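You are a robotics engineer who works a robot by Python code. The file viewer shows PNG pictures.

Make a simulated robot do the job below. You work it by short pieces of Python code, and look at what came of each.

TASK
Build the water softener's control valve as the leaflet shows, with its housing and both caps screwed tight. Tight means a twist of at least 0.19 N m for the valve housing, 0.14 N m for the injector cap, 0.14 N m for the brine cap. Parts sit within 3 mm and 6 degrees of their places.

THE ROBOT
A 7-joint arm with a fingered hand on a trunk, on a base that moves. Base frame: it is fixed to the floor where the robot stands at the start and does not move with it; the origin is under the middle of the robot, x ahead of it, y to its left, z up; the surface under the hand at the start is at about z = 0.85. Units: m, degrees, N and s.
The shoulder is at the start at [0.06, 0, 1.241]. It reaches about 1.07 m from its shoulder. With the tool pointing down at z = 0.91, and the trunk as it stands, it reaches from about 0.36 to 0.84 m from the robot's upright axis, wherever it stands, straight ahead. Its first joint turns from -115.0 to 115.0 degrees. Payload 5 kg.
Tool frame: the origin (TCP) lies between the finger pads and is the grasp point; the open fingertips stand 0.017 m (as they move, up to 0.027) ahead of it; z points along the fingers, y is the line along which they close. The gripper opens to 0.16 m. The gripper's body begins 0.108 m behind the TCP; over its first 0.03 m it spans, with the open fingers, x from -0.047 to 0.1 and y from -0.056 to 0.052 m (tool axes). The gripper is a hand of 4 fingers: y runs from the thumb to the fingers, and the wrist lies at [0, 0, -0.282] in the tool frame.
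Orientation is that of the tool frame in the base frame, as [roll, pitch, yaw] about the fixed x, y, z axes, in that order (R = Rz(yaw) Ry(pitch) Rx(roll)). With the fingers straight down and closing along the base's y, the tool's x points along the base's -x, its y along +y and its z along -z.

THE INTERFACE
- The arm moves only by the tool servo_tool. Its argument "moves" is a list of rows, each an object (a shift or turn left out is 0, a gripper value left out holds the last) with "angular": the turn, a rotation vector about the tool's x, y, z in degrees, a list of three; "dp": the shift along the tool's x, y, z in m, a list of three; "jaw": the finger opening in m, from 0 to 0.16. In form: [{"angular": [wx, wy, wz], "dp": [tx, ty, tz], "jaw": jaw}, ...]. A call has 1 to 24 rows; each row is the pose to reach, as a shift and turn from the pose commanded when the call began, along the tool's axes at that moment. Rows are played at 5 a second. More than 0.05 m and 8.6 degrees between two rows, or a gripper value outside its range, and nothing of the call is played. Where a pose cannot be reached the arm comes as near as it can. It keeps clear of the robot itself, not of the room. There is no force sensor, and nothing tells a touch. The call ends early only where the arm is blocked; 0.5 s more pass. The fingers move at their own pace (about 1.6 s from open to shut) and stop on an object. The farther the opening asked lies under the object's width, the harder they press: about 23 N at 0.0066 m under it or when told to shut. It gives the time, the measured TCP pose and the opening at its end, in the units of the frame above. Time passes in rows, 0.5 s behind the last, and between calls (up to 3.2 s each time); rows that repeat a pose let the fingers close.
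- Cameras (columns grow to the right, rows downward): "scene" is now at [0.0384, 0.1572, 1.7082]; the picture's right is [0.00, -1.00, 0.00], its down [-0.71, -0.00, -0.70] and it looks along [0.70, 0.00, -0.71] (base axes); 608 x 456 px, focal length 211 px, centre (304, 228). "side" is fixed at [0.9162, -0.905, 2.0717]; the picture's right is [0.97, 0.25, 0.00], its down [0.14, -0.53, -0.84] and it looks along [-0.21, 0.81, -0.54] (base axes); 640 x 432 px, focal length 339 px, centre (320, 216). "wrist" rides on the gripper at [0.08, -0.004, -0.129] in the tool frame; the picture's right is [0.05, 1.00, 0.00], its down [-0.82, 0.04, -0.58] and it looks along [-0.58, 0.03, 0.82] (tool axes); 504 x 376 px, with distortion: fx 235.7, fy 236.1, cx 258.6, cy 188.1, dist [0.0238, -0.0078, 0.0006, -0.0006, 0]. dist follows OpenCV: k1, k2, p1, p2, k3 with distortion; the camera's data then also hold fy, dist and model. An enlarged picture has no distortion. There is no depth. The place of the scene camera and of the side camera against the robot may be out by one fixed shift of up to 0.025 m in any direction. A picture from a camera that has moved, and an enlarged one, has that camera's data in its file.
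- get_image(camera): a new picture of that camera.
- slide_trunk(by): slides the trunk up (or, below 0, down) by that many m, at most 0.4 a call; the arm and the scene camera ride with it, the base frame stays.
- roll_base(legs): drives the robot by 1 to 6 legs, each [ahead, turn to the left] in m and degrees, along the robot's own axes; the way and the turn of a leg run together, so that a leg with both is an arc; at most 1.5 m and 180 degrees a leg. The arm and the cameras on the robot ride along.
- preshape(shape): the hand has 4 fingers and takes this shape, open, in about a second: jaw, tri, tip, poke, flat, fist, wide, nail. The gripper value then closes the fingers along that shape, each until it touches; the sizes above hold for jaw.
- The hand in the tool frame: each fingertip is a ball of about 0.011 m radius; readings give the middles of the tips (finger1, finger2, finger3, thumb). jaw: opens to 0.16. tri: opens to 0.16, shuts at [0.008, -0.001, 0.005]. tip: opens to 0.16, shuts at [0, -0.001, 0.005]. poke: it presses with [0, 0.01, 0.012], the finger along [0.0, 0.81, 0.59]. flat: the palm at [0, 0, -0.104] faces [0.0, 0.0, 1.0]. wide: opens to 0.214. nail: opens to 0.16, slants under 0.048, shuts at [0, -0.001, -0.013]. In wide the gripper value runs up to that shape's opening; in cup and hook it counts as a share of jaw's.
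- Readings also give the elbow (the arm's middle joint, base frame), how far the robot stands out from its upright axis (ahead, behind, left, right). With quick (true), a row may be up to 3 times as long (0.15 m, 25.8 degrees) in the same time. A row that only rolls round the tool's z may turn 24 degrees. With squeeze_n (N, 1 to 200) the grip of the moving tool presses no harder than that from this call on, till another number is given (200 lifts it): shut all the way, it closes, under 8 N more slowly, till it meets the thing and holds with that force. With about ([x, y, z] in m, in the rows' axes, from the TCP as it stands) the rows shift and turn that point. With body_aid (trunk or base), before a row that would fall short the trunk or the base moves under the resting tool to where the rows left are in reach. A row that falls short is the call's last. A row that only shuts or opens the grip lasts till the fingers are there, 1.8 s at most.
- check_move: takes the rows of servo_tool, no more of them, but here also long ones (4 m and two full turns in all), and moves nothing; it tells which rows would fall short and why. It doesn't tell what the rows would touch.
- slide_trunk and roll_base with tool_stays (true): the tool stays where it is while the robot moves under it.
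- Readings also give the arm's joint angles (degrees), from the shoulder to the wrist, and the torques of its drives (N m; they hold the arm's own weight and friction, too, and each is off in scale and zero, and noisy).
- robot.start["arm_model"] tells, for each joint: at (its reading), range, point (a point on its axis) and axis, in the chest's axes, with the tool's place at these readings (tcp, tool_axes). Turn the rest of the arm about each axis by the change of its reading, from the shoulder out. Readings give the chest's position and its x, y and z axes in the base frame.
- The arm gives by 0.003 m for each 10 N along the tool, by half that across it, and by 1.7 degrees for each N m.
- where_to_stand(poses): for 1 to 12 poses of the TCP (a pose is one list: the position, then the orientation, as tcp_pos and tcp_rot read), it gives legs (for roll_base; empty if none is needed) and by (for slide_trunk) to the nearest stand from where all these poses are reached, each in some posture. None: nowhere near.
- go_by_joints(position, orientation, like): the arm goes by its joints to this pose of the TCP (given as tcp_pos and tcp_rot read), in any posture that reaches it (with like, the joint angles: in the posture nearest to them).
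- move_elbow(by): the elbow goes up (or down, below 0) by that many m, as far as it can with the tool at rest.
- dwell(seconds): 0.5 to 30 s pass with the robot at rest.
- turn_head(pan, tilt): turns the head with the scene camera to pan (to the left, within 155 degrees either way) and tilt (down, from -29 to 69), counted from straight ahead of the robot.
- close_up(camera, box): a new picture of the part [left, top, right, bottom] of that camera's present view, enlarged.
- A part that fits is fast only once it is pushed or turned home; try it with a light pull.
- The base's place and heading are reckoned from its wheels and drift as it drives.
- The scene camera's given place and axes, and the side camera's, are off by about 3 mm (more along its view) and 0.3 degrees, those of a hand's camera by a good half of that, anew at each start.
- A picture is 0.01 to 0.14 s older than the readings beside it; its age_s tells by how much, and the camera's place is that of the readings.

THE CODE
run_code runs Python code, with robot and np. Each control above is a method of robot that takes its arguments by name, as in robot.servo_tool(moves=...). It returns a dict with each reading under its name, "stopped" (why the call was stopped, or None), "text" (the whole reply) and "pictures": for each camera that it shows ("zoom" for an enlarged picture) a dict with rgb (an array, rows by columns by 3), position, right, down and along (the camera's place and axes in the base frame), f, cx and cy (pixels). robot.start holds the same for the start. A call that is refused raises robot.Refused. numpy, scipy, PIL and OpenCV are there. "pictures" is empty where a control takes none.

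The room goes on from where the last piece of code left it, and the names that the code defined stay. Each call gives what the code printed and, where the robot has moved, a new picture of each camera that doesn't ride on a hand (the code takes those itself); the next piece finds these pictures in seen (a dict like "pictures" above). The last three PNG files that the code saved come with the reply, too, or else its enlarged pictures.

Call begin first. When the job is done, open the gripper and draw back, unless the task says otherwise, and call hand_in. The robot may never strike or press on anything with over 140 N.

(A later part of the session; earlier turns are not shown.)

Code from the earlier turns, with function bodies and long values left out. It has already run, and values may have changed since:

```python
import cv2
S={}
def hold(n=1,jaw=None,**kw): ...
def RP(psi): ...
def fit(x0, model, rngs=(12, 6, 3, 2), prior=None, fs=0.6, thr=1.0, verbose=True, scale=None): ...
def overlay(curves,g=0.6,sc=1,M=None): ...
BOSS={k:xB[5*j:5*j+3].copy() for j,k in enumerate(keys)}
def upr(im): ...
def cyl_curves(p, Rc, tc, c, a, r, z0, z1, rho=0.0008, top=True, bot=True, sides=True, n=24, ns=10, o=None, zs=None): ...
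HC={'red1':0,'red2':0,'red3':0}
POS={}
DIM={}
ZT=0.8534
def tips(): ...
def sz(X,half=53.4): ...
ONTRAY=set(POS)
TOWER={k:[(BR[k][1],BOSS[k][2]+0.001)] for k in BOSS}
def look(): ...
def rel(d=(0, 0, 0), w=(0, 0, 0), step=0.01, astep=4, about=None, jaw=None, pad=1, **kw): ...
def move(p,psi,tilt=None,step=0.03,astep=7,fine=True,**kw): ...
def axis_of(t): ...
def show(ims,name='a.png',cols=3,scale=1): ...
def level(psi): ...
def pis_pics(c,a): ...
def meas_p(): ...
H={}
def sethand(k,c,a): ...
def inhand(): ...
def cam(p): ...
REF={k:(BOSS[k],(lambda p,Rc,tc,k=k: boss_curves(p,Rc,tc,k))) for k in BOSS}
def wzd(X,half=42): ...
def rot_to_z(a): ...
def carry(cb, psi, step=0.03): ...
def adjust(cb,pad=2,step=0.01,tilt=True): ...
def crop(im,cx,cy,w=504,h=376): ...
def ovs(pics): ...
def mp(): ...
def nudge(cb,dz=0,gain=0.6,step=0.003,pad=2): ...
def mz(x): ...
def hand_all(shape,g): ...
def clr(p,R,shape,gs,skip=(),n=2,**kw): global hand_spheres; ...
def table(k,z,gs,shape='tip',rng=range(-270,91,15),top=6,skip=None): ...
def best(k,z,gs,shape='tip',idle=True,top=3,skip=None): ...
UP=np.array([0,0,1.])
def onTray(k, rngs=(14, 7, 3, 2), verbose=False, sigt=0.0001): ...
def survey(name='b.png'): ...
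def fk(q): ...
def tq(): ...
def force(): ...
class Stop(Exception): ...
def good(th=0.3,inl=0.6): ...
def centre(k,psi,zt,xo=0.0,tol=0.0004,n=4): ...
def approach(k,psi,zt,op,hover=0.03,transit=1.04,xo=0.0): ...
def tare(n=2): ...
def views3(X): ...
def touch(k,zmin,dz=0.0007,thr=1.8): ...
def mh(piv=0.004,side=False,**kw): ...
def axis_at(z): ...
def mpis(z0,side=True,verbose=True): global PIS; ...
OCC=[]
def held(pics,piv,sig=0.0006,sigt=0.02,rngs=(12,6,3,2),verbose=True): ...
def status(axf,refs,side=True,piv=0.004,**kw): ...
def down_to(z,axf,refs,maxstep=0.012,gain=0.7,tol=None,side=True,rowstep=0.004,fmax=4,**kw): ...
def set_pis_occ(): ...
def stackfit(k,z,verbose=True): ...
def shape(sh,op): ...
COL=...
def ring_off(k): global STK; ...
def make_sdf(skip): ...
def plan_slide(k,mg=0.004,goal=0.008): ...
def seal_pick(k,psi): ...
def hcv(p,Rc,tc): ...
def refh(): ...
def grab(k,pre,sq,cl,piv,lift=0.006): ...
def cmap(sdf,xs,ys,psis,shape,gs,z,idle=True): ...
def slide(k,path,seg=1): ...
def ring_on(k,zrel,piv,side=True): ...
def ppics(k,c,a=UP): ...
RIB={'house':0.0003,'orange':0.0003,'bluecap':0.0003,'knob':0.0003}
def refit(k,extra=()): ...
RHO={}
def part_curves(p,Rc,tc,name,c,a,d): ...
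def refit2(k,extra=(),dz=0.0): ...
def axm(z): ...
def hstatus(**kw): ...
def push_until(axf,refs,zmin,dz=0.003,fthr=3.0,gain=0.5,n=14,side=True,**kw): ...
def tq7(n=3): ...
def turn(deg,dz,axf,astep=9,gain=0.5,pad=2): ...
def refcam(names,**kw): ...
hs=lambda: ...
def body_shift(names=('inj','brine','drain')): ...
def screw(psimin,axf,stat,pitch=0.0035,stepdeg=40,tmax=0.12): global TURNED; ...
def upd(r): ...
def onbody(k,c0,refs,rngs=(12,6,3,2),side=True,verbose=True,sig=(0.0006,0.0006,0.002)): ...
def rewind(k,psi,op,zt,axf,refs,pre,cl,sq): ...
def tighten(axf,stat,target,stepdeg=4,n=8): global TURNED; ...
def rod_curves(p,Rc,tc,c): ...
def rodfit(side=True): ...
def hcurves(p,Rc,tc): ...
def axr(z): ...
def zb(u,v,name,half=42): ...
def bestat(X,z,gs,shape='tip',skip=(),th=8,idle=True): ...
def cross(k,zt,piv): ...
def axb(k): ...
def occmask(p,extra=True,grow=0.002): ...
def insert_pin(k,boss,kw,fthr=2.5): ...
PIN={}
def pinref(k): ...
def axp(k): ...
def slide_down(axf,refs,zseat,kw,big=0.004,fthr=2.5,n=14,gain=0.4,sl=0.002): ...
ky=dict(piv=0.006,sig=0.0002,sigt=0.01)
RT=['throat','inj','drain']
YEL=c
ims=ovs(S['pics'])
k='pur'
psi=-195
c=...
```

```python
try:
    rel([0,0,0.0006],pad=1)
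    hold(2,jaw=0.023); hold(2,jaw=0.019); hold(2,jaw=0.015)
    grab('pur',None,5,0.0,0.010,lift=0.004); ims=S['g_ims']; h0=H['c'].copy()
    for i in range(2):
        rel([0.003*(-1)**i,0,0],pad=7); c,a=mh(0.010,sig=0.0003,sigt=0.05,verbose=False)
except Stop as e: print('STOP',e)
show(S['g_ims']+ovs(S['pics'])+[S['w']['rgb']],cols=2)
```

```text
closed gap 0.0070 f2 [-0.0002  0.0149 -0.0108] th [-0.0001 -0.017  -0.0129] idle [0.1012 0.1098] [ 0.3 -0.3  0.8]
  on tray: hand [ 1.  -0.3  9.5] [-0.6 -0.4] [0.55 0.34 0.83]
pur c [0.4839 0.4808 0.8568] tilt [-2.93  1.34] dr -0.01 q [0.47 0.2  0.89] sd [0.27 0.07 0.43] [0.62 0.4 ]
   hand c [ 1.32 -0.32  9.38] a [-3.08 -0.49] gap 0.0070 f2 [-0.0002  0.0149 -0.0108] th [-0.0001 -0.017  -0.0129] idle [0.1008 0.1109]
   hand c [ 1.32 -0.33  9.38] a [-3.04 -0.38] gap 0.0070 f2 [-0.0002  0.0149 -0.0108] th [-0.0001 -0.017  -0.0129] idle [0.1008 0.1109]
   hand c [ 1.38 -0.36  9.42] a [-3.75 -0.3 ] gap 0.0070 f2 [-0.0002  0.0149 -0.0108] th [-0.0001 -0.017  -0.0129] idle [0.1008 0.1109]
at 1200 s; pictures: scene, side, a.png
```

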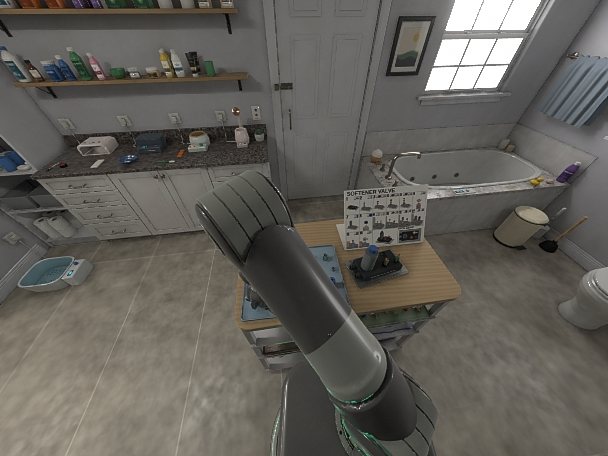

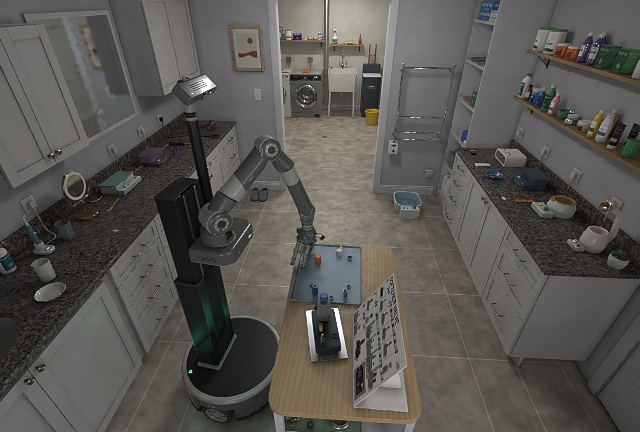

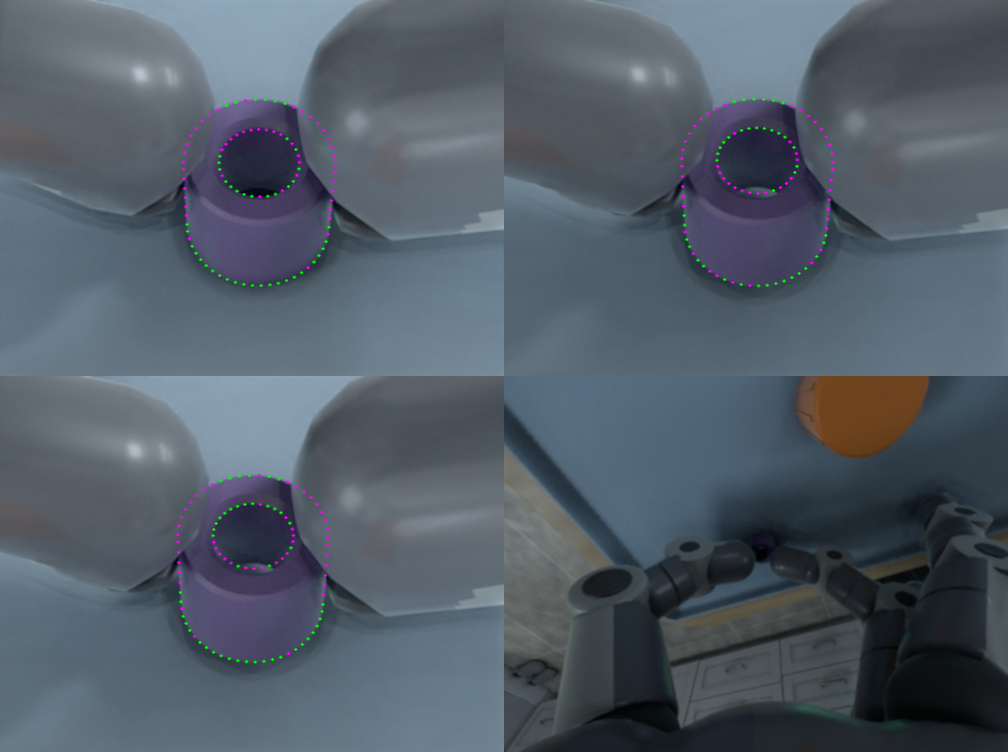

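```python
kp=dict(piv=0.008,sig=0.0002,sigt=0.012); RB=['brass','inj','drain']
try:
    rel([0,0,0.004],pad=6); c,a=mh(0.010,sig=0.0003,sigt=0.05,verbose=False)
    if abs(np.degrees(H['a'][0]))>6: raise Stop('creep')
    ONTRAY.discard('pur')
    rel([0,0,0.07],step=0.012,pad=0)
    move(np.r_[S['p'][:2],1.08],-195,fine=False)
    carry(np.r_[BOSS['brine'][:2],1.065],-62)
    c,a=mh(0.010,sig=0.0002,sigt=0.04); good(0.15,0.55)
    carry(np.r_[BOSS['brine'][:2],0.975],-62,step=0.015)
    tare(2)
    c,a,e,slip,rot,F=status(axp('brass'),RB,**kp)
except Stop as e: print('STOP',e)
show(ovs(S['pics'])+S['ovr']+[S['w']['rgb']],cols=3)
```

```text
hand c [ 1.34 -0.35  9.5 ] a [-4.05 -0.65] gap 0.0070 f2 [-0.0002  0.0149 -0.0108] th [-0.0001 -0.017  -0.0129] idle [0.1008 0.1109]
at [0.4826 0.4835 1.0808] err [ 1.1 -2.7 -0.8] [-0.    0.01  0.01] q [-62.3, 16.4, -24.6, 118.3, -5.4, 55.0, 124.7]
at [ 0.708  -0.0862  1.0744] err [0.4 3.9 0.1] [ 0.26 -0.11  0.42] q [17.4, 35.0, -11.6, 88.6, -13.0, 63.5, -72.1]
pur c [ 0.7072 -0.0863  1.0648] tilt [1.62 4.38] dr -0.02 q [0.54 0.31 0.88] sd [0.07 0.11 0.16] [0.55 0.65]
   hand c [ 0.97 -0.52  9.6 ] a [-1.1   2.58] gap 0.0077 f2 [ 0.0001  0.0155 -0.0112] th [ 0.0003 -0.0173 -0.0134] idle [0.1008 0.1109]
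at [ 0.7076 -0.0808  0.9843] err [ 0.4 -1.8  0.3] [-0.04 -0.12 -0.44] q [22.5, 42.0, -7.1, 90.7, -5.3, 53.1, -74.3]
z 0.9749 e [-1.1  -1.38] tilt [-0.7 -0.5] hand [ 0.9 -0.3  9.6] [-1.1  1.6] F [ 0.2 -0.2 -0.1] q [0.3  0.48 0.77] [0.5  0.16 0.99]
at 1212 s; pictures: scene, side, a.png
```

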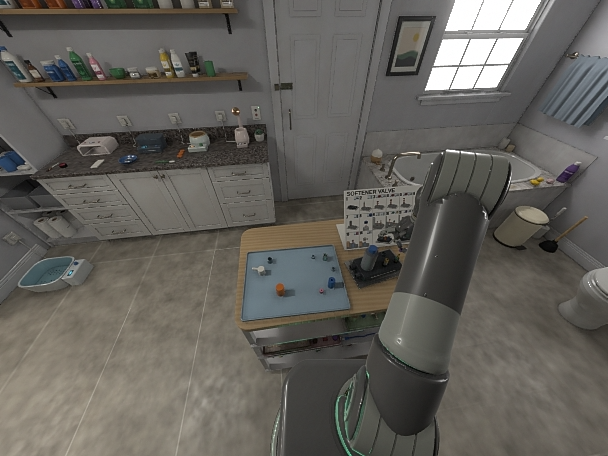

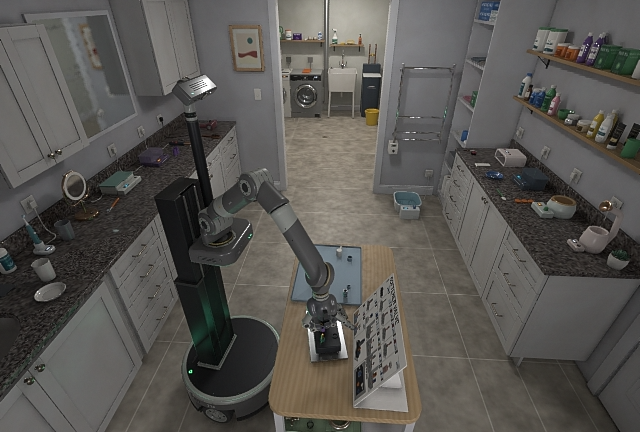

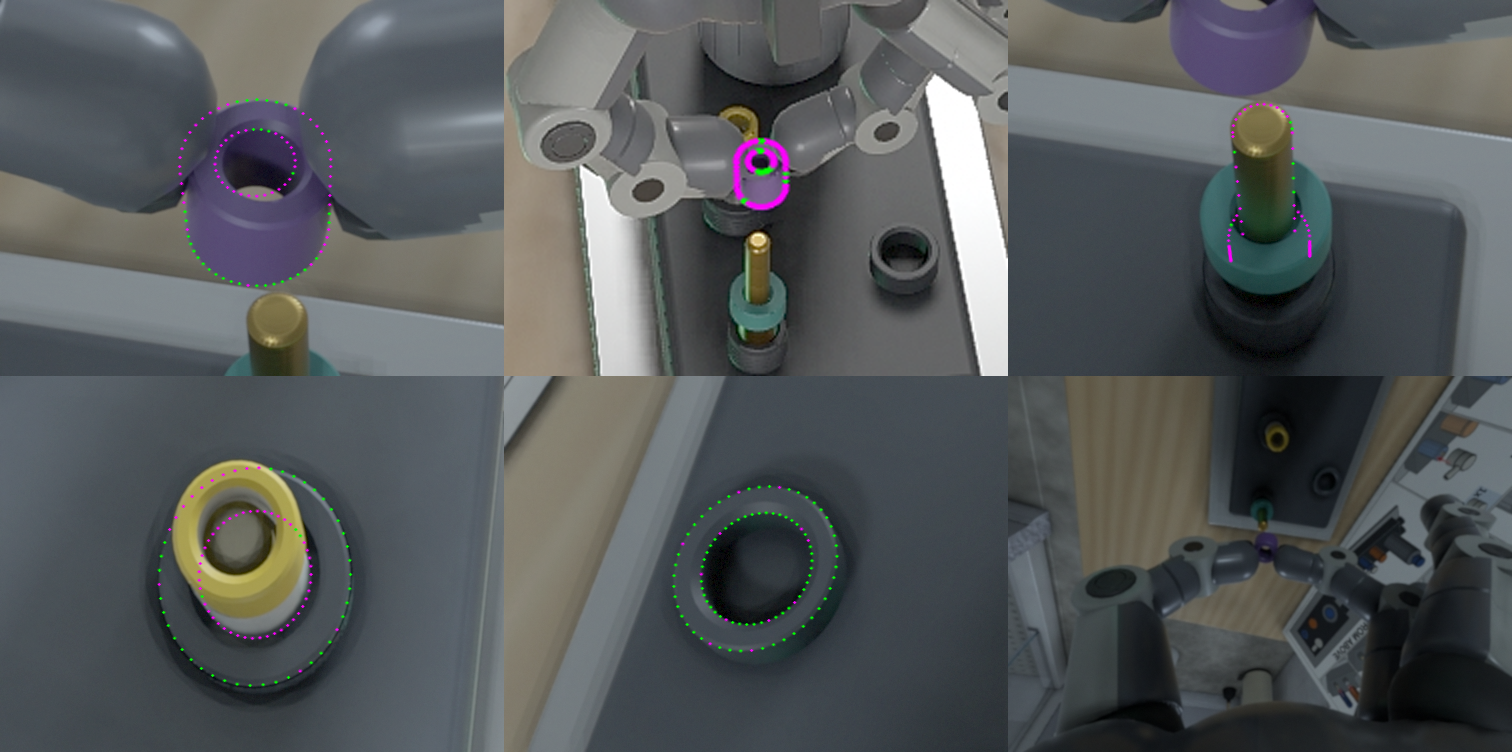

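```python
def rodcurves(p,Rc,tc,c,a,z0=0.034):
    d=DIM['brass']; return cyl_curves(p,Rc,tc,c,a,d[2],z0,d[3],rho=0.001,bot=False,ns=12,n=20,o={})
def refit_rod(z0=0.034):
    c0,a0=PIN['brass']; X=c0+a0*0.045; pics=[wzd(X,42),sz(X)]
    for p in pics: p['occ']=occmask(p,True,0.001)
    cams=[cam(p) for p in pics]; piv=0.006
    def m(x):
        a=axis_of(x[:2]); return sum([rodcurves(p,Rc,tc,c0+piv*a0-piv*a+[0,0,x[2]],a,z0) for p,(Rc,tc) in zip(pics,cams)],[])
    x0=np.r_[a0[:2]/a0[2],0]; x=fit(x0,m,rngs=(10,5,2),prior=lambda x:(x-x0)/[0.02,0.02,0.0004],scale=[1e-2,1e-2,1e-3],verbose=False)
    a=axis_of(x[:2]); print('rod tilt',np.round(np.degrees(x[:2]),2),'dz %.2f'%(x[2]*1000),np.round(S['q'],2))
    S['ovrod']=[upr(o) for o in overlay(m(x),M=S['M'])]
    if S['q'][0]>0.2 and S['q'][2]>0.6: PIN['brass']=(c0+piv*a0-piv*a+[0,0,x[2]],a)
refit_rod()
REF['rod']=(PIN['brass'][0]+[0,0,0.043],lambda p,Rc,tc: rodcurves(p,Rc,tc,*PIN['brass']),0.012); RB=['rod','inj','drain']
try:
    down_to(0.9538,axp('brass'),RB,maxstep=0.011,tol=0.0004,**kp); ims=ovs(S['pics'])
    tare(3)
    for i in range(5):
        c,a=inhand(); e=axp('brass')(c[2])-c
        rel([e[0]*0.4,e[1]*0.4,-0.003],step=0.0015,pad=2)
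        c,a,e,slip,rot,F=status(axp('brass'),RB,**kp); ims.append(ovs(S['pics'])[0])
        if F[2]>2.2 or slip>0.0012: print('contact'); break
except Stop as e: print('STOP',e)
show(S['ovrod'][:1]+ims+ovs(S['pics'])[1:],cols=3)
```

```text
rod tilt [0.5 0. ] dz -0.27 [0.7  0.32 0.77]
z 0.9638 e [-0.52 -1.01] tilt [-1.4 -0.7] hand [ 0.9 -0.3  9.6] [-1.  1.] F [ 0.3 -0.  -0.9] q [0.28 0.7  0.7 ] [0.59 0.22 0.91]
z 0.9535 e [-1.29 -0.26] tilt [-1.6 -0.8] hand [ 1.  -0.5  9.8] [-1.  -0.2] F [-0.4 -0.3  0. ] q [0.38 0.44 0.68] [0.58 0.19 0.95]
z 0.9540 e [-0.52 -0.7 ] tilt [-1.4 -0.3] hand [ 0.8 -0.3  9.9] [-0.5 -1.4] F [-0.3  0.3 -1.4] q [0.39 0.33 0.82] [0.55 0.18 0.96]
z 0.9540 e [-0.19 -0.05] tilt [0.5 0. ] hand [0.9 0.2 9.9] [-0.7 -0.8] F [ 0.7 -0.  -0.6] q [0.34 0.53 0.73] [0.58 0.18 0.96]
z 0.9507 e [-0.53 -0.2 ] tilt [1.1 0.2] hand [0.9 0.4 9.9] [-0.8 -0.3] F [ 0.5 -0.6 -0.4] q [0.31 0.46 0.83] [0.56 0.16 0.95]
z 0.9480 e [0.04 0.25] tilt [0.8 0.4] hand [ 0.8 -0.4 10. ] [-0.5 -0.4] F [ 0.3 -0.3 -0.9] q [0.41 0.43 0.77] [0.54 0.17 0.94]
z 0.9446 e [-0.02  0.36] tilt [0.8 0.6] hand [ 0.8 -0.4 10. ] [-0.4 -0.4] F [ 0.3 -0.2 -0.5] q [0.38 0.39 0.71] [0.56 0.17 0.96]
z 0.9408 e [-0.1  0.6] tilt [0.7 0.6] hand [ 0.7 -0.4 10.2] [-0.3 -0.4] F [ 0.5 -0.1 -1.4] q [0.38 0.59 0.69] [0.55 0.18 0.96]
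z 0.9379 e [-0.51 -0.2 ] tilt [0.5 0.7] hand [ 0.7 -0.4 10.1] [-0.1 -0.6] F [ 0.2 -0.3 -0.9] q [0.46 0.47 0.73] [0.54 0.37 0.88]
at 1222 s; pictures: scene, side, a.png
```

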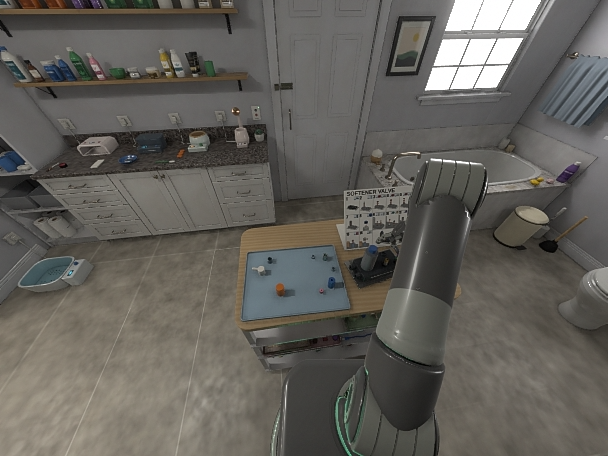

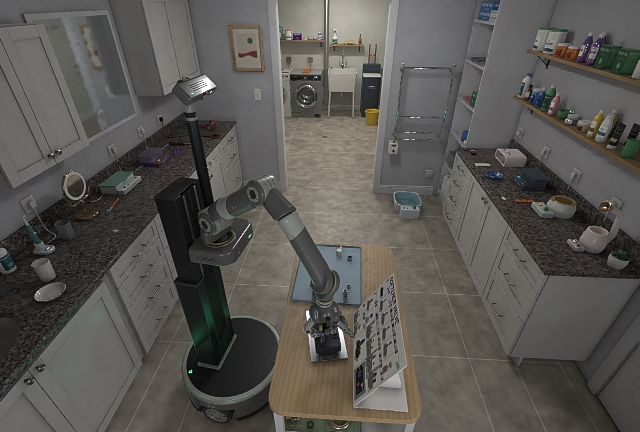

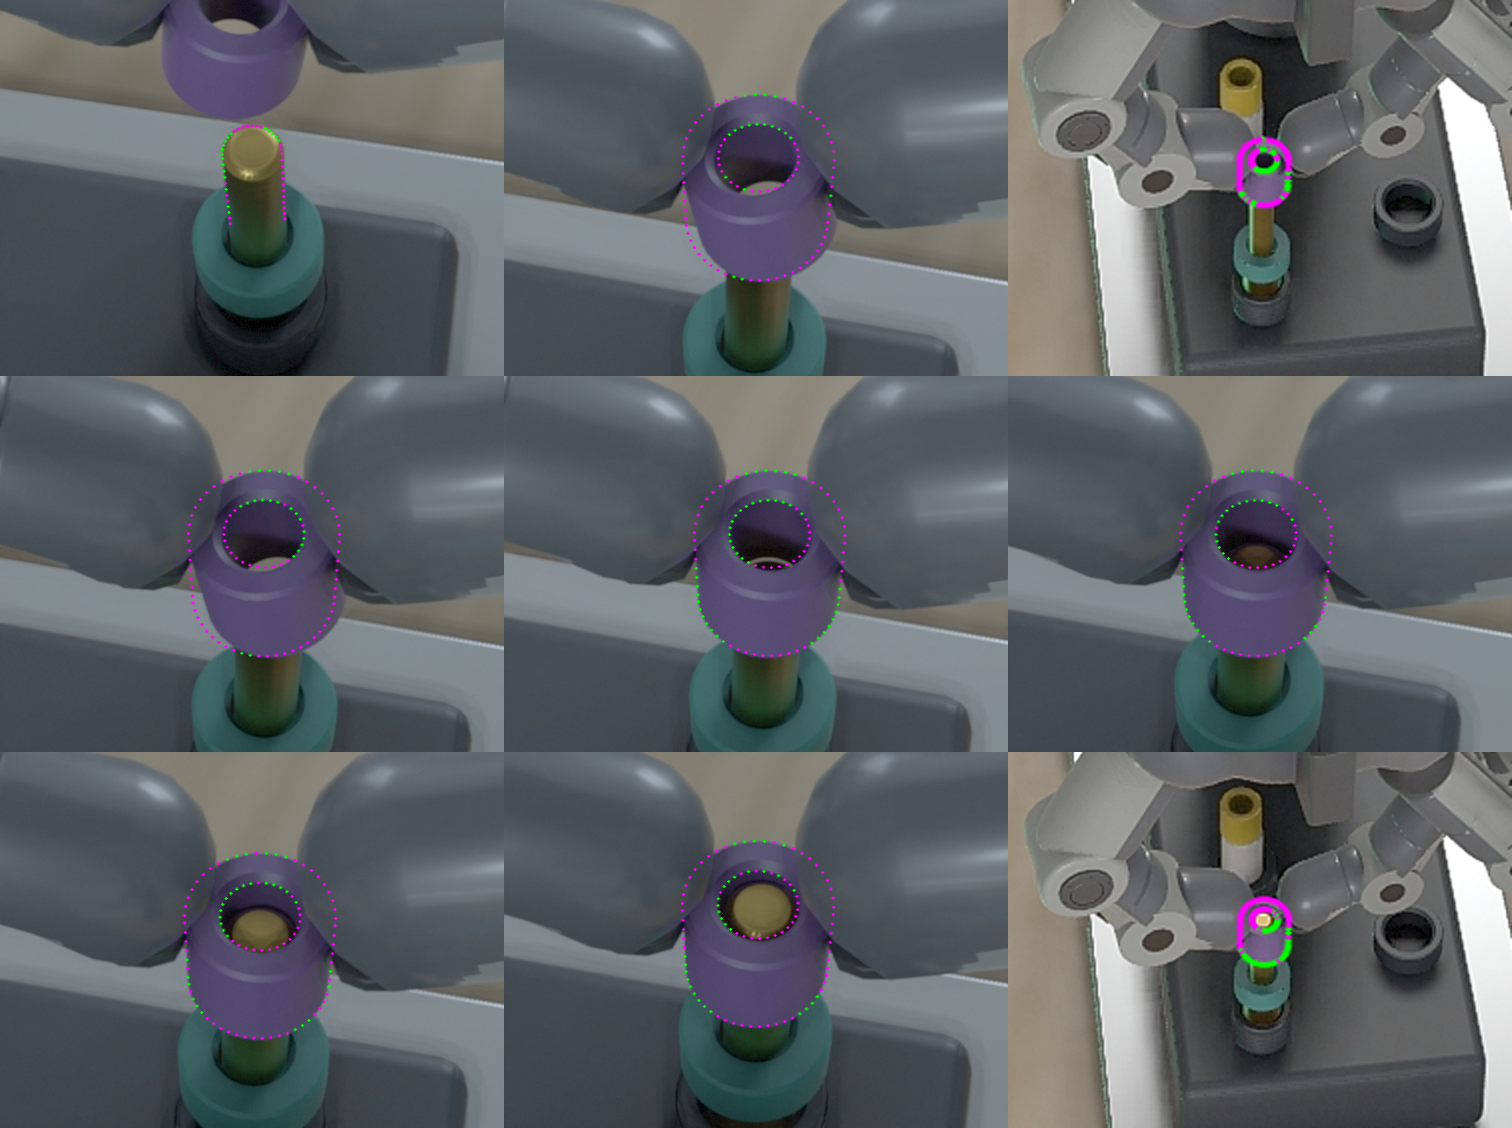

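```python
OCC[:]=[(PIN['brass'][0],PIN['brass'][1],0.0043,0.90,0.9510)]
r_=slide_down(axp('brass'),['inj','drain'],0.9240,kp,big=0.003,fthr=2.2,n=10,sl=0.0015); print(r_); ims=ovs(S['pics'])
if inhand()[0][2]<0.9275:
    hold(4,jaw=0.028,squeeze_n=200); H.clear(); look(); print(tips(),np.round(force(),1))
    rel([0,0,0.035],step=0.005,pad=2)
    c,a=onbody('pur',np.r_[BOSS['brine'][:2],0.9240],['inj','drain']); PUR=c; ims+=ovs(S['pics'])
show(ims,cols=2)
```

```text
z 0.9347 e [ 0.53 -0.15] tilt [-0.6  1.2] hand [ 0.7 -0.3 10.5] [ 0.8 -1.2] F [ 0.5 -0.3 -0. ] q [0.36 0.45 0.85] [0.68 0.19 0.96]
z 0.9319 e [0.42 0.02] tilt [-0.3  1.5] hand [ 0.7 -0.4 10.7] [ 1.  -0.9] F [ 0.3 -0.2  0. ] q [0.34 0.38 0.87] [0.69 0.24 0.94]
z 0.9288 e [0.27 0.14] tilt [-0.1  2.1] hand [ 0.6 -0.4 10.8] [ 1.4 -0.5] F [ 1.1 -0.1 -0.2] q [0.31 0.27 0.88] [0.7  0.27 0.95]
z 0.9253 e [0.22 0.13] tilt [0.1 1.9] hand [ 0.5 -0.4 10.9] [ 1.1 -0.3] F [ 0.1 -0.5 -0.7] q [0.35 0.2  0.92] [0.62 0.32 0.92]
z 0.9241 e [0.09 0.13] tilt [0.3 1.9] hand [ 0.5 -0.4 10.9] [ 1.1 -0.1] F [0.4 0.  0.4] q [0.35 0.18 0.92] [0.64 0.21 0.95]
z 0.9240 e [-0.2  0.1] tilt [0.5 2.1] hand [ 0.5 -0.4 10.8] [1.1 0.1] F [ 0.7 -0.5  1.2] q [0.34 0.24 0.81] [0.7  0.23 0.95]
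z 0.9236 e [-0.3   0.18] tilt [0.5 2. ] hand [ 0.5 -0.6 10.6] [1.  0.1] F [ 1.1 -0.5  1.7] q [0.32 0.46 0.85] [0.68 0.25 0.97]
z 0.9237 e [0.19 0.28] tilt [0.7 2.4] hand [ 0.5 -0.6 10.3] [1.1 0.4] F [ 0.9 -0.1  4.7] q [0.34 0.38 0.88] [0.68 0.28 0.95]
force
gap 0.0280 f2 [ 0.      0.0254 -0.0109] th [-0.0007 -0.0269 -0.0136] idle [0.1244 0.1229] [ 0.3 -0.6 -0.9]
pur c [ 0.7073 -0.0818  0.9239] tilt [0.48 0.09] dr 0.02 q [0.53 0.26 0.83] sd [0.06 0.08 0.17] [0.34 0.45]
at 1233 s; pictures: scene, side, a.png
```

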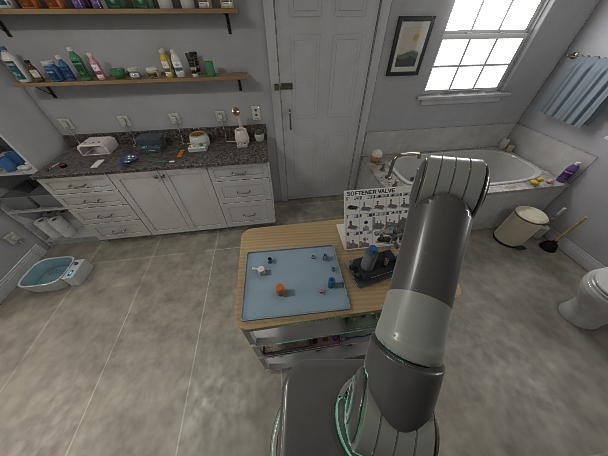

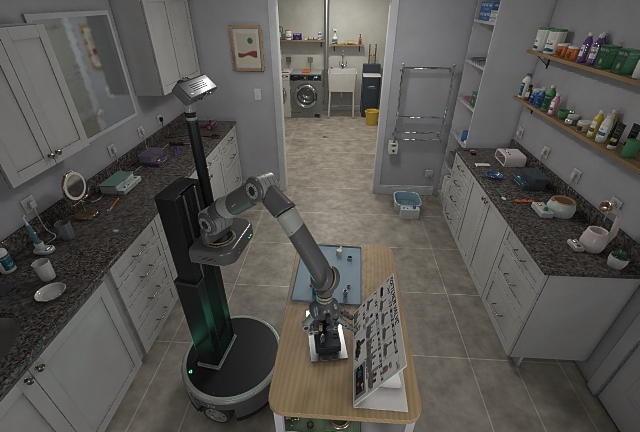

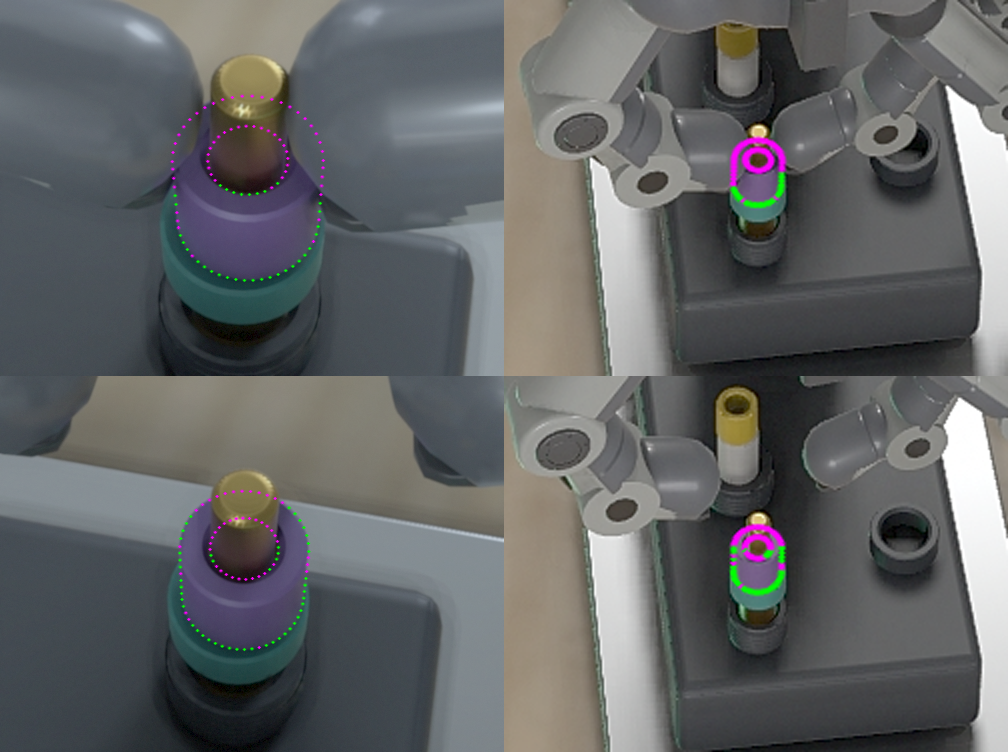

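```python
TOWER['brine']=[(0.010,0.9245),(0.008,0.938),(0.004,0.951)]; OCC.clear()
rel([0,0,0.105],step=0.015,pad=1)
for z in (0.029,0.032):
    best('screen',ZT+z,(0.034,0.018),'tip',idle=True,top=2)
print(clr(np.r_[BOSS['inj'][:2],0.9065+0.030],RP(-62),'tip',(0.018,0.034),skip=('inj',),n=4))
print(RHO,RIB,HC,COL)
```

```text
screen tip idle-in -260: 8 bluecap/f30 | -225: 12 sockthroat/f3in | -190: 9 body/f30 | -170: 4 leaf/f1in | -80: 9 rim/f1in | -45: 9 rim/f3in | 60: 30 rim/th0
screen tip idle-in -260: 8 bluecap/f30 | -225: 14 sockthroat/f3in | -195: 12 body/f10 | -170: 5 leaf/f1in | -80: 12 rim/f1in | -45: 12 rim/f3in | 60: 31 rim/th0
[(18, 'Tmain', 'f12'), (24, 'body', 'f20'), (26, 'leaf', 'f30'), (31, 'Tdrain', 'f20')]
{'house': np.float64(6.233999670607506e-06), 'knob': np.float64(0.0014106166342056333)} {'house': 0.0003, 'orange': 0.0003, 'bluecap': 0.0003, 'knob': 0.0003} {'red1': 0, 'red2': 0, 'red3': 0, 'house': np.float64(-0.00026131417089003694), 'knob': np.float64(0.0008)} {'red': (-0.82, 0.41, 0.41), 'pis': (0.5, -0.8, 0.3), 'pur': (-0.3, 0.8, -0.5), 'tea': (0.8, -0.5, -0.3), 'pin': (-0.75, 0.65, 0.1), 'yel': (-0.5, -0.3, 0.8), 'ora': (-0.75, 0.05, 0.7), 'blu': (0.7, 0.05, -0.75), 'kno': (0.7, 0.05, -0.75), 'bra': (-0.5, -0.3, 0.8)}
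at 1234 s; pictures: scene, side
```

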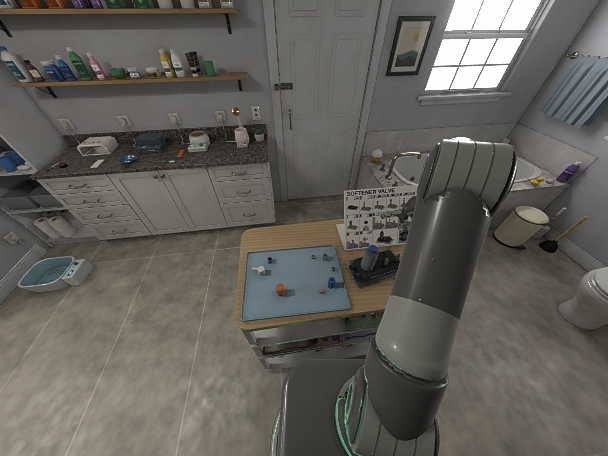

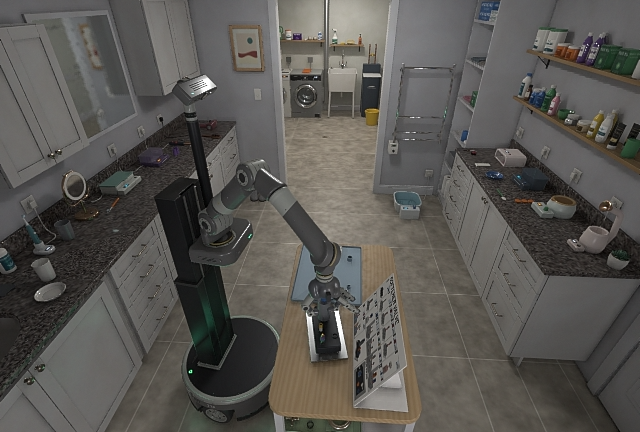

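```python
k='screen'; psi=-45
try:
    move(np.r_[POS[k][:2],1.075],psi,fine=False); shape('tip',0.034); hold(2)
    c,a,pics=approach(k,psi,0.0295,0.034,hover=0.035,transit=1.04)
except Stop as e: print('STOP',e)
show(ovs(S['pics'])+[S['w']['rgb']],cols=2)
```

```text
at [0.7383 0.238  1.0708] err [1.8 0.3 4.2] [ 0.29 -0.02 -0.13] q [-6.8, 33.3, -3.8, 91.3, -15.5, 65.1, -58.5]
at [0.7406 0.2385 1.0418] err [-0.6 -0.2 -1.4] [-0.28  0.01  0.44] q [-6.1, 35.7, -3.4, 91.9, -13.7, 61.2, -57.4]
high [-0.4  0.3 -0.2] [0.86 0.32 0.88]
at [0.7402 0.2386 0.9171] err [-0.2 -0.3  0.8] [-0.2  -0.1  -0.12] q [-5.2, 47.1, -2.0, 93.1, -9.5, 46.3, -53.3]
hover [ 0.7 -0.6 -0.2] [0.82 0.39 0.8 ]
 e [-0.45 -0.04 -5.65] lev [ 0.36 -0.06 -0.06] q [0.75 0.24 0.92] F [-0.5 -0.2  1.1]
 e [ 0.34 -0.19 -0.74] lev [ 0.4  -0.08 -0.01] q [0.79 0.33 0.82] F [0.2 0.3 0. ]
 e [-0.01 -0.19  0.73] lev [ 0.31 -0.15 -0.1 ] q [0.73 0.32 0.82] F [-0.5  0.5 -0.2]
 e [ 0.23 -0.5  -0.85] lev [ 0.39 -0.04 -0.15] q [0.68 0.23 0.83] F [ 0.   0.6 -0.1]
at 1250 s; pictures: scene, side, a.png
```

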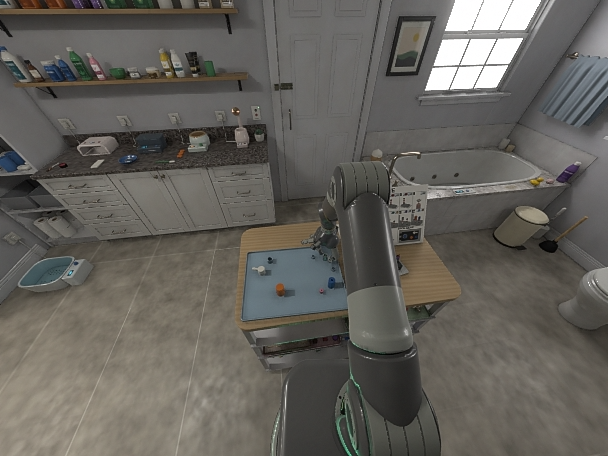

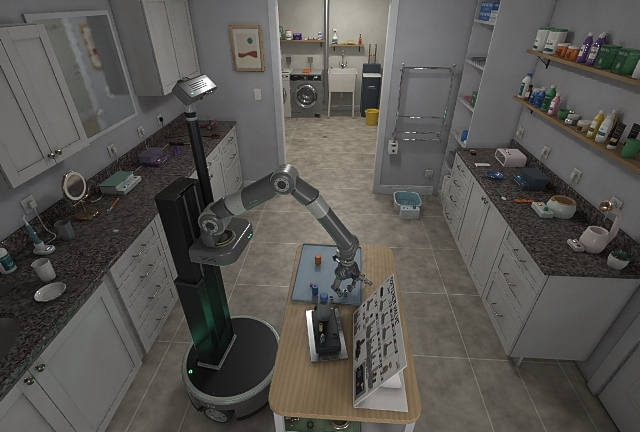

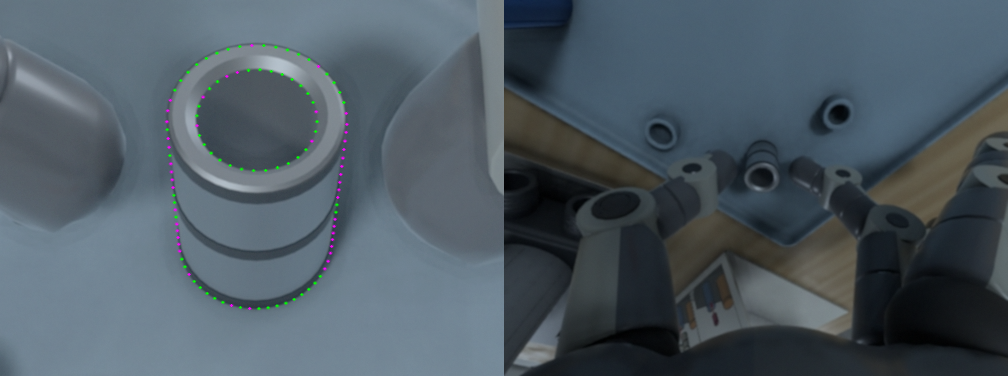

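```python
ks=dict(piv=0.024,sig=0.0003,sigt=0.015)
REF['yel']=(YEL+[0,0,0.004],lambda p,Rc,tc: part_curves(p,Rc,tc,'yel',np.r_[YEL[:2],0.9247],UP,np.array(DIM['yel'])),0.012)
RY=['yel','inj','drain']
def axy(z): return np.r_[(YEL[:2]+BOSS['inj'][:2])/2,z]
try:
    hold(2,jaw=0.029)
    grab('screen',0.026,6,0.008,0.024,lift=0.005); ims=S['g_ims']
    rel([0,0,0.003],pad=8); c,a=mh(0.024,sig=0.0004,sigt=0.05); good(0.2,0.6); ims+=ovs(S['pics'])
    if np.degrees(np.linalg.norm(H['a'][:2]))>7: raise Stop('tilt')
    ONTRAY.discard('screen')
    rel([0,0,0.06],step=0.012,pad=0)
    move(np.r_[S['p'][:2]+[-0.02,0],1.085],psi,fine=False)
    carry(np.r_[BOSS['inj'][:2]+[0.004,-0.010],1.055],-62)
    c,a=mh(0.024,sig=0.0004,sigt=0.04); good(0.15,0.55)
    carry(np.r_[BOSS['inj'][:2],0.962],-62,step=0.015)
    tare(2)
    c,a,e,slip,rot,F=status(axy,RY,**ks)
except Stop as e: print('STOP',e)
show(ims[1:]+ovs(S['pics'])+S['ovr'][:2],cols=3)
```

```text
closed gap 0.0166 f2 [-0.0002  0.0187  0.0061] th [-0.0002 -0.0213  0.0037] idle [0.1054 0.1021] [-0.4  0.3 -0.3]
  on tray: hand [-2.5  0.4 31.2] [1.8 0.5] [0.68 0.28 0.92]
screen c [0.742  0.2366 0.8562] tilt [-0.79  2.  ] dr -0.03 q [0.66 0.24 0.93] sd [0.15 0.15 0.33] [0.14 0.15]
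   hand c [-2.4   0.4  31.06] a [1.8  0.47] gap 0.0166 f2 [-0.0002  0.0187  0.0061] th [-0.0002 -0.0213  0.0037] idle [0.1054 0.0939]
screen c [0.7429 0.2365 0.8604] tilt [-0.91  1.98] dr -0.04 q [0.67 0.21 0.93] sd [0.12 0.11 0.26] [0.14 0.14]
   hand c [-2.4   0.4  31.06] a [1.8  0.48] gap 0.0166 f2 [-0.0002  0.0187  0.0061] th [-0.0002 -0.0213  0.0037] idle [0.1054 0.0939]
at [0.7224 0.2381 1.0864] err [-0.6 -1.3 -1.4] [-0.27  0.28 -0.19] q [-6.5, 29.7, -3.5, 94.7, -15.3, 64.9, -58.7]
at [ 0.687  -0.0376  1.0866] err [ 2.8  0.9 -0.5] [0.49 0.08 0.12] q [17.0, 31.2, -9.9, 92.8, -11.1, 67.4, -73.8]
screen c [ 0.6883 -0.0389  1.0555] tilt [0.12 0.59] dr -0.04 q [0.62 0.33 0.89] sd [0.09 0.13 0.26] [0.14 0.16]
   hand c [-2.51  0.44 31.07] a [1.79 0.7 ] gap 0.0167 f2 [-0.0002  0.0187  0.0061] th [-0.0002 -0.0213  0.0037] idle [0.1054 0.0939]
at [ 0.6858 -0.0271  0.9921] err [-0.3  0.4  1. ] [-0.39 -0.4   0.15] q [16.8, 38.6, -9.4, 96.2, -4.1, 55.3, -72.2]
z 0.9611 e [-0.15  0.37] tilt [ 0.4 -0.4] hand [-2.6  0.3 30.9] [1.8 0.7] F [ 0.5  0.  -0.4] q [0.45 0.38 0.72] [0.23 0.49 0.74]
at 1266 s; pictures: scene, side, a.png
```

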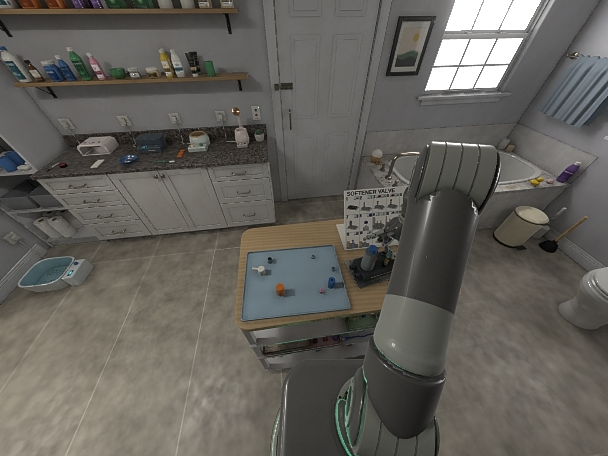

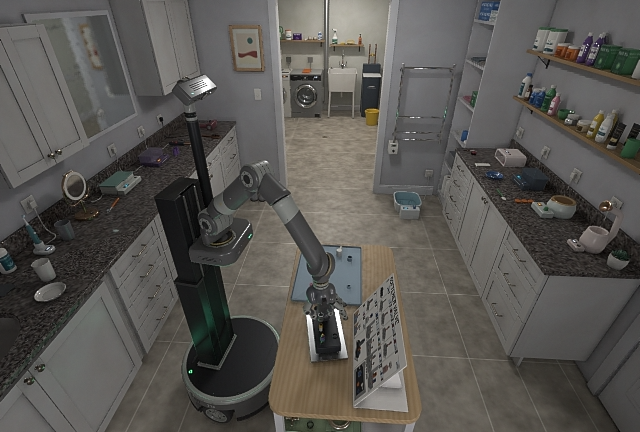

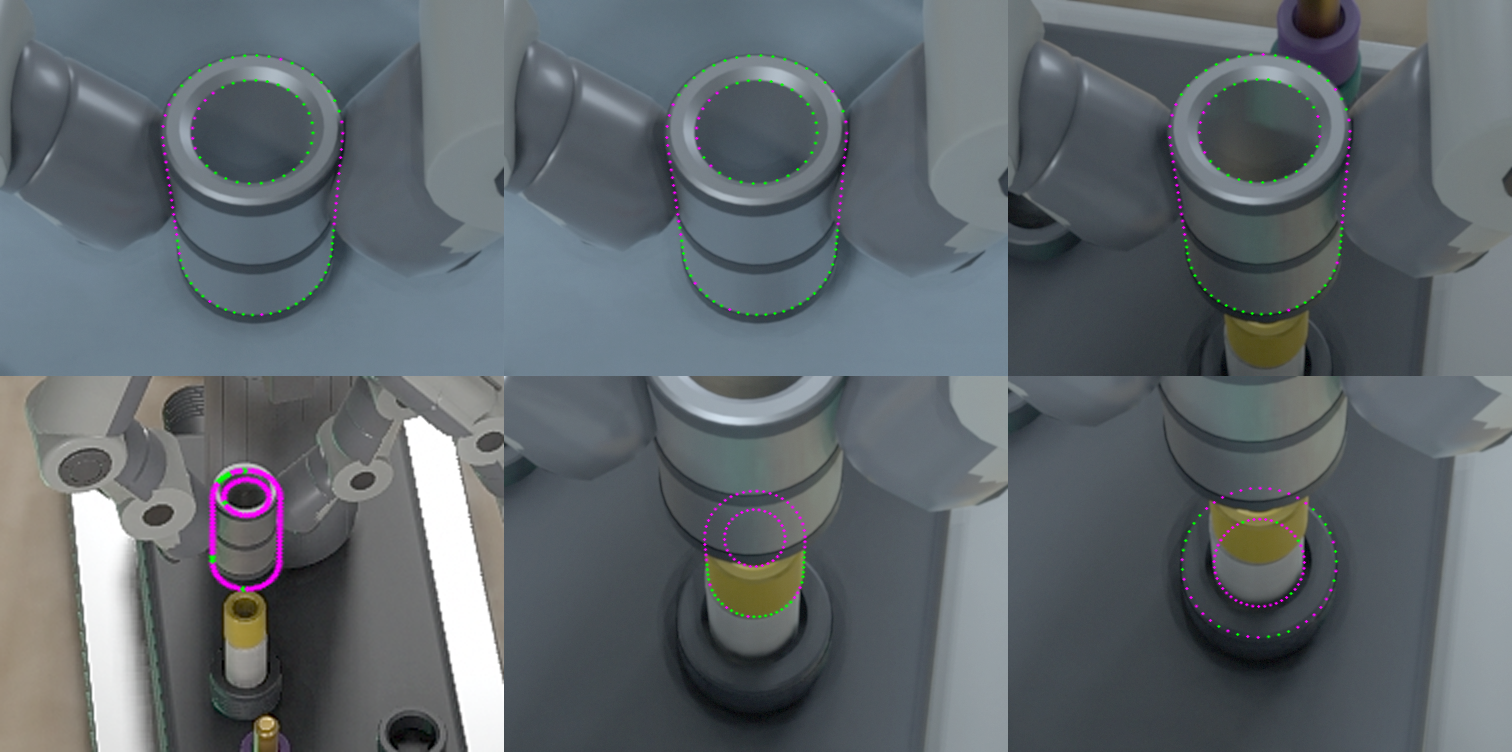

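```python
for it in range(2):
    if it==0:
        H['c']=np.array([-0.0003,0.0004,0.0303]); H['a']=np.array([0,0.01,-1.0]); H['a']/=np.linalg.norm(H['a'])
    c,a,e,slip,rot,F=status(axy,RY,piv=0.024,sig=0.0005,sigt=0.01,rngs=(4,3,2))
ov=ovs(S['pics'])
show([cv2.resize(o,None,fx=1.5,fy=1.5) for o in ov],cols=2)
```

```text
z 0.9621 e [ 1.41 -2.35] tilt [ 1.4 -2.2] hand [-0.4  0.2 29.4] [-0.3  0.8] F [ 0.5  0.  -0.4] q [0.59 0.26 0.88] [0.2  0.45 0.84]
z 0.9622 e [ 1.55 -2.26] tilt [ 1.7 -2. ] hand [-0.5  0.  29.4] [-0.2  1. ] F [ 0.5  0.  -0.4] q [0.6  0.25 0.88] [0.22 0.45 0.81]
at 1266 s; pictures: a.png
```

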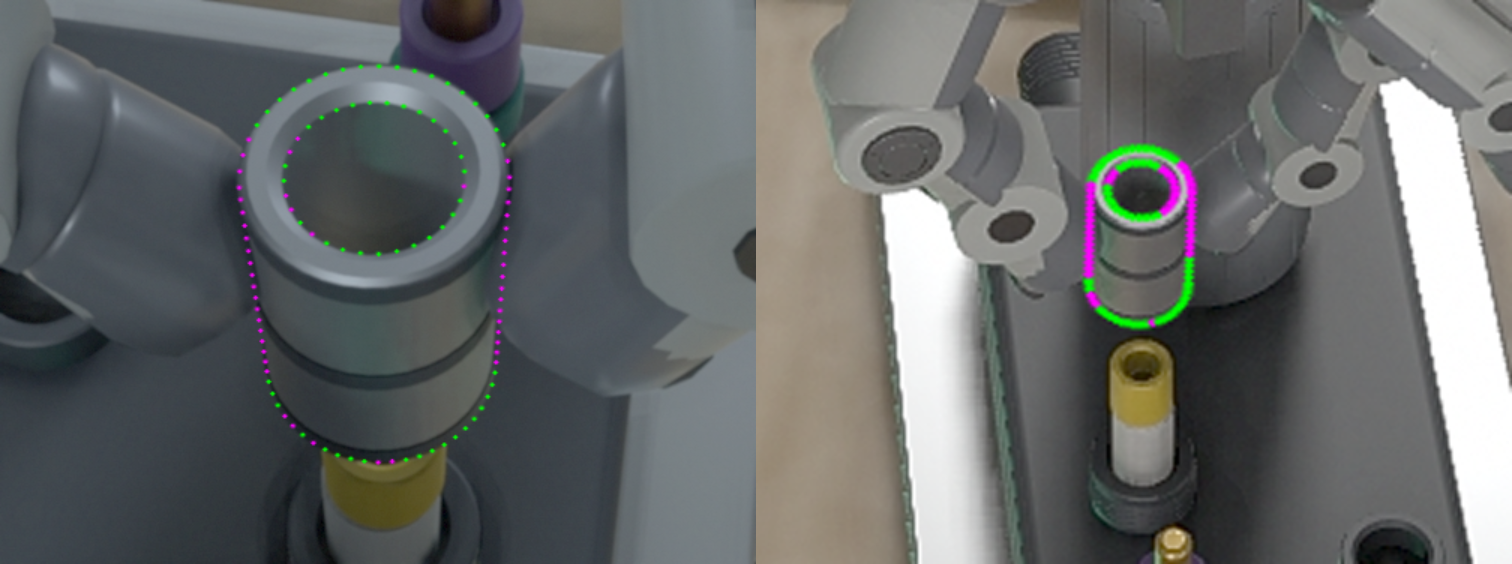

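```python
ks=dict(piv=0.024,sig=0.0002,sigt=0.006,rngs=(4,3,2))
try:
    down_to(0.9420,axy,RY,maxstep=0.009,tol=0.0004,**ks); ims=ovs(S['pics'])
    tare(3)
    for i in range(4):
        c,a=inhand(); e=axy(c[2])-c
        rel([e[0]*0.4,e[1]*0.4,-0.0025],step=0.0015,pad=2)
        c,a,e,slip,rot,F=status(axy,['inj','drain'],**ks)
        if F[2]>2.2 or slip>0.0012 or rot>2: raise Stop('contact')
    ims+=ovs(S['pics'])
    print(slide_down(axy,['inj','drain'],0.9065,ks,big=0.004,fthr=2.2,n=12,sl=0.0012))
except Stop as e: print('STOP',e)
show(ims+ovs(S['pics']),cols=2)
```

```text
z 0.9546 e [ 0.41 -0.63] tilt [ 0.3 -0.3] hand [-0.4  0.1 29.5] [-0.2  1.1] F [-0.3  0.2  1. ] q [0.57 0.29 0.85] [0.25 0.37 0.82]
z 0.9451 e [ 0.02 -1.  ] tilt [-0.  -0.5] hand [-0.5  0.3 29.7] [-0.3  0.8] F [-0.7 -0.1  0.6] q [0.52 0.34 0.87] [0.17 0.49 0.88]
z 0.9419 e [-0.21 -0.01] tilt [ 0.2 -0.5] hand [-0.4  0.2 29.6] [-0.3  0.9] F [-0.9  0.3  1.6] q [0.66 0.38 0.9 ] [0.17 0.43 0.76]
z 0.9396 e [0.3  0.03] tilt [ 0.1 -0.7] hand [-0.5  0.3 29.9] [-0.5  0.8] F [ 0.3 -0.4 -1.7] q [0.62 0.47 0.83] [0.19 0.42 0.84]
z 0.9370 e [1.35 0.78] tilt [ 0.1 -0.6] hand [-0.4  0.3 29.6] [-0.4  0.8] F [ 0.1 -0.3  0.2] q [0.55 0.53 0.72] [0.15 1.02 0.48]
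z 0.9334 e [-0.72 -0.8 ] tilt [-0.  -0.5] hand [-0.3  0.3 29.3] [-0.2  0.8] F [-0.3  0.1  0.4] q [0.58 0.38 0.85] [0.19 0.4  0.72]
z 0.9322 e [-0.7   1.04] tilt [-0.  -0.4] hand [-0.2  0.3 29.2] [-0.2  0.8] F [ 0.5 -0.4  0.1] q [0.56 0.46 0.83] [0.16 0.41 0.71]
z 0.9286 e [-0.48 -0.81] tilt [ 0.1 -0.6] hand [-0.2  0.3 29.3] [-0.4  0.8] F [ 0.4 -0.6  1. ] q [0.61 0.36 0.84] [0.18 0.48 0.76]
z 0.9246 e [ 0.29 -0.02] tilt [ 0.2 -0.5] hand [-0.2  0.2 29.2] [-0.4  0.8] F [ 0.  -0.1 -1. ] q [0.58 0.33 0.91] [0.15 0.59 0.64]
z 0.9205 e [-0.05  0.12] tilt [ 0.3 -0.5] hand [-0.1  0.2 29.1] [-0.3  0.9] F [-0.9 -0.5  0.9] q [0.57 0.33 0.89] [0.15 0.49 0.83]
z 0.9166 e [ 0.84 -0.  ] tilt [ 0.3 -0.6] hand [-0.2  0.2 29.3] [-0.5  1. ] F [ 0.7 -0.1  0.2] q [0.58 0.35 0.88] [0.08 0.48 0.81]
z 0.9121 e [0.39 0.22] tilt [ 0.2 -0.7] hand [-0.   0.2 29.1] [-0.4  0.9] F [-0.3 -0.2  0.8] q [0.55 0.41 0.84] [0.07 0.44 0.85]
z 0.9081 e [-0.45 -0.18] tilt [ 0.1 -0.7] hand [-0.1  0.3 29.2] [-0.4  0.7] F [ 0.5 -0.1 -0.9] q [0.62 0.47 0.8 ] [0.06 0.51 0.75]
z 0.9064 e [-0.92 -0.37] tilt [-0.1 -0.8] hand [ 0.1  0.5 29.1] [-0.5  0.4] F [ 0.2  0.  -1.1] q [0.51 0.38 0.83] [0.04 0.4  0.86]
z 0.9076 e [0.54 0.06] tilt [-0.1 -1.4] hand [ 0.2  0.7 29. ] [-1.   0.3] F [ 0.7 -0.5  0.8] q [0.58 0.62 0.71] [0.02 0.54 0.67]
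z 0.9075 e [0.53 0.01] tilt [-0.1 -1.7] hand [ 0.3  0.8 28.9] [-1.3  0.2] F [ 0.6 -0.9  2.6] q [0.58 0.56 0.72] [0.03 1.23 0.4 ]
force
at 1282 s; pictures: scene, side, a.png
```

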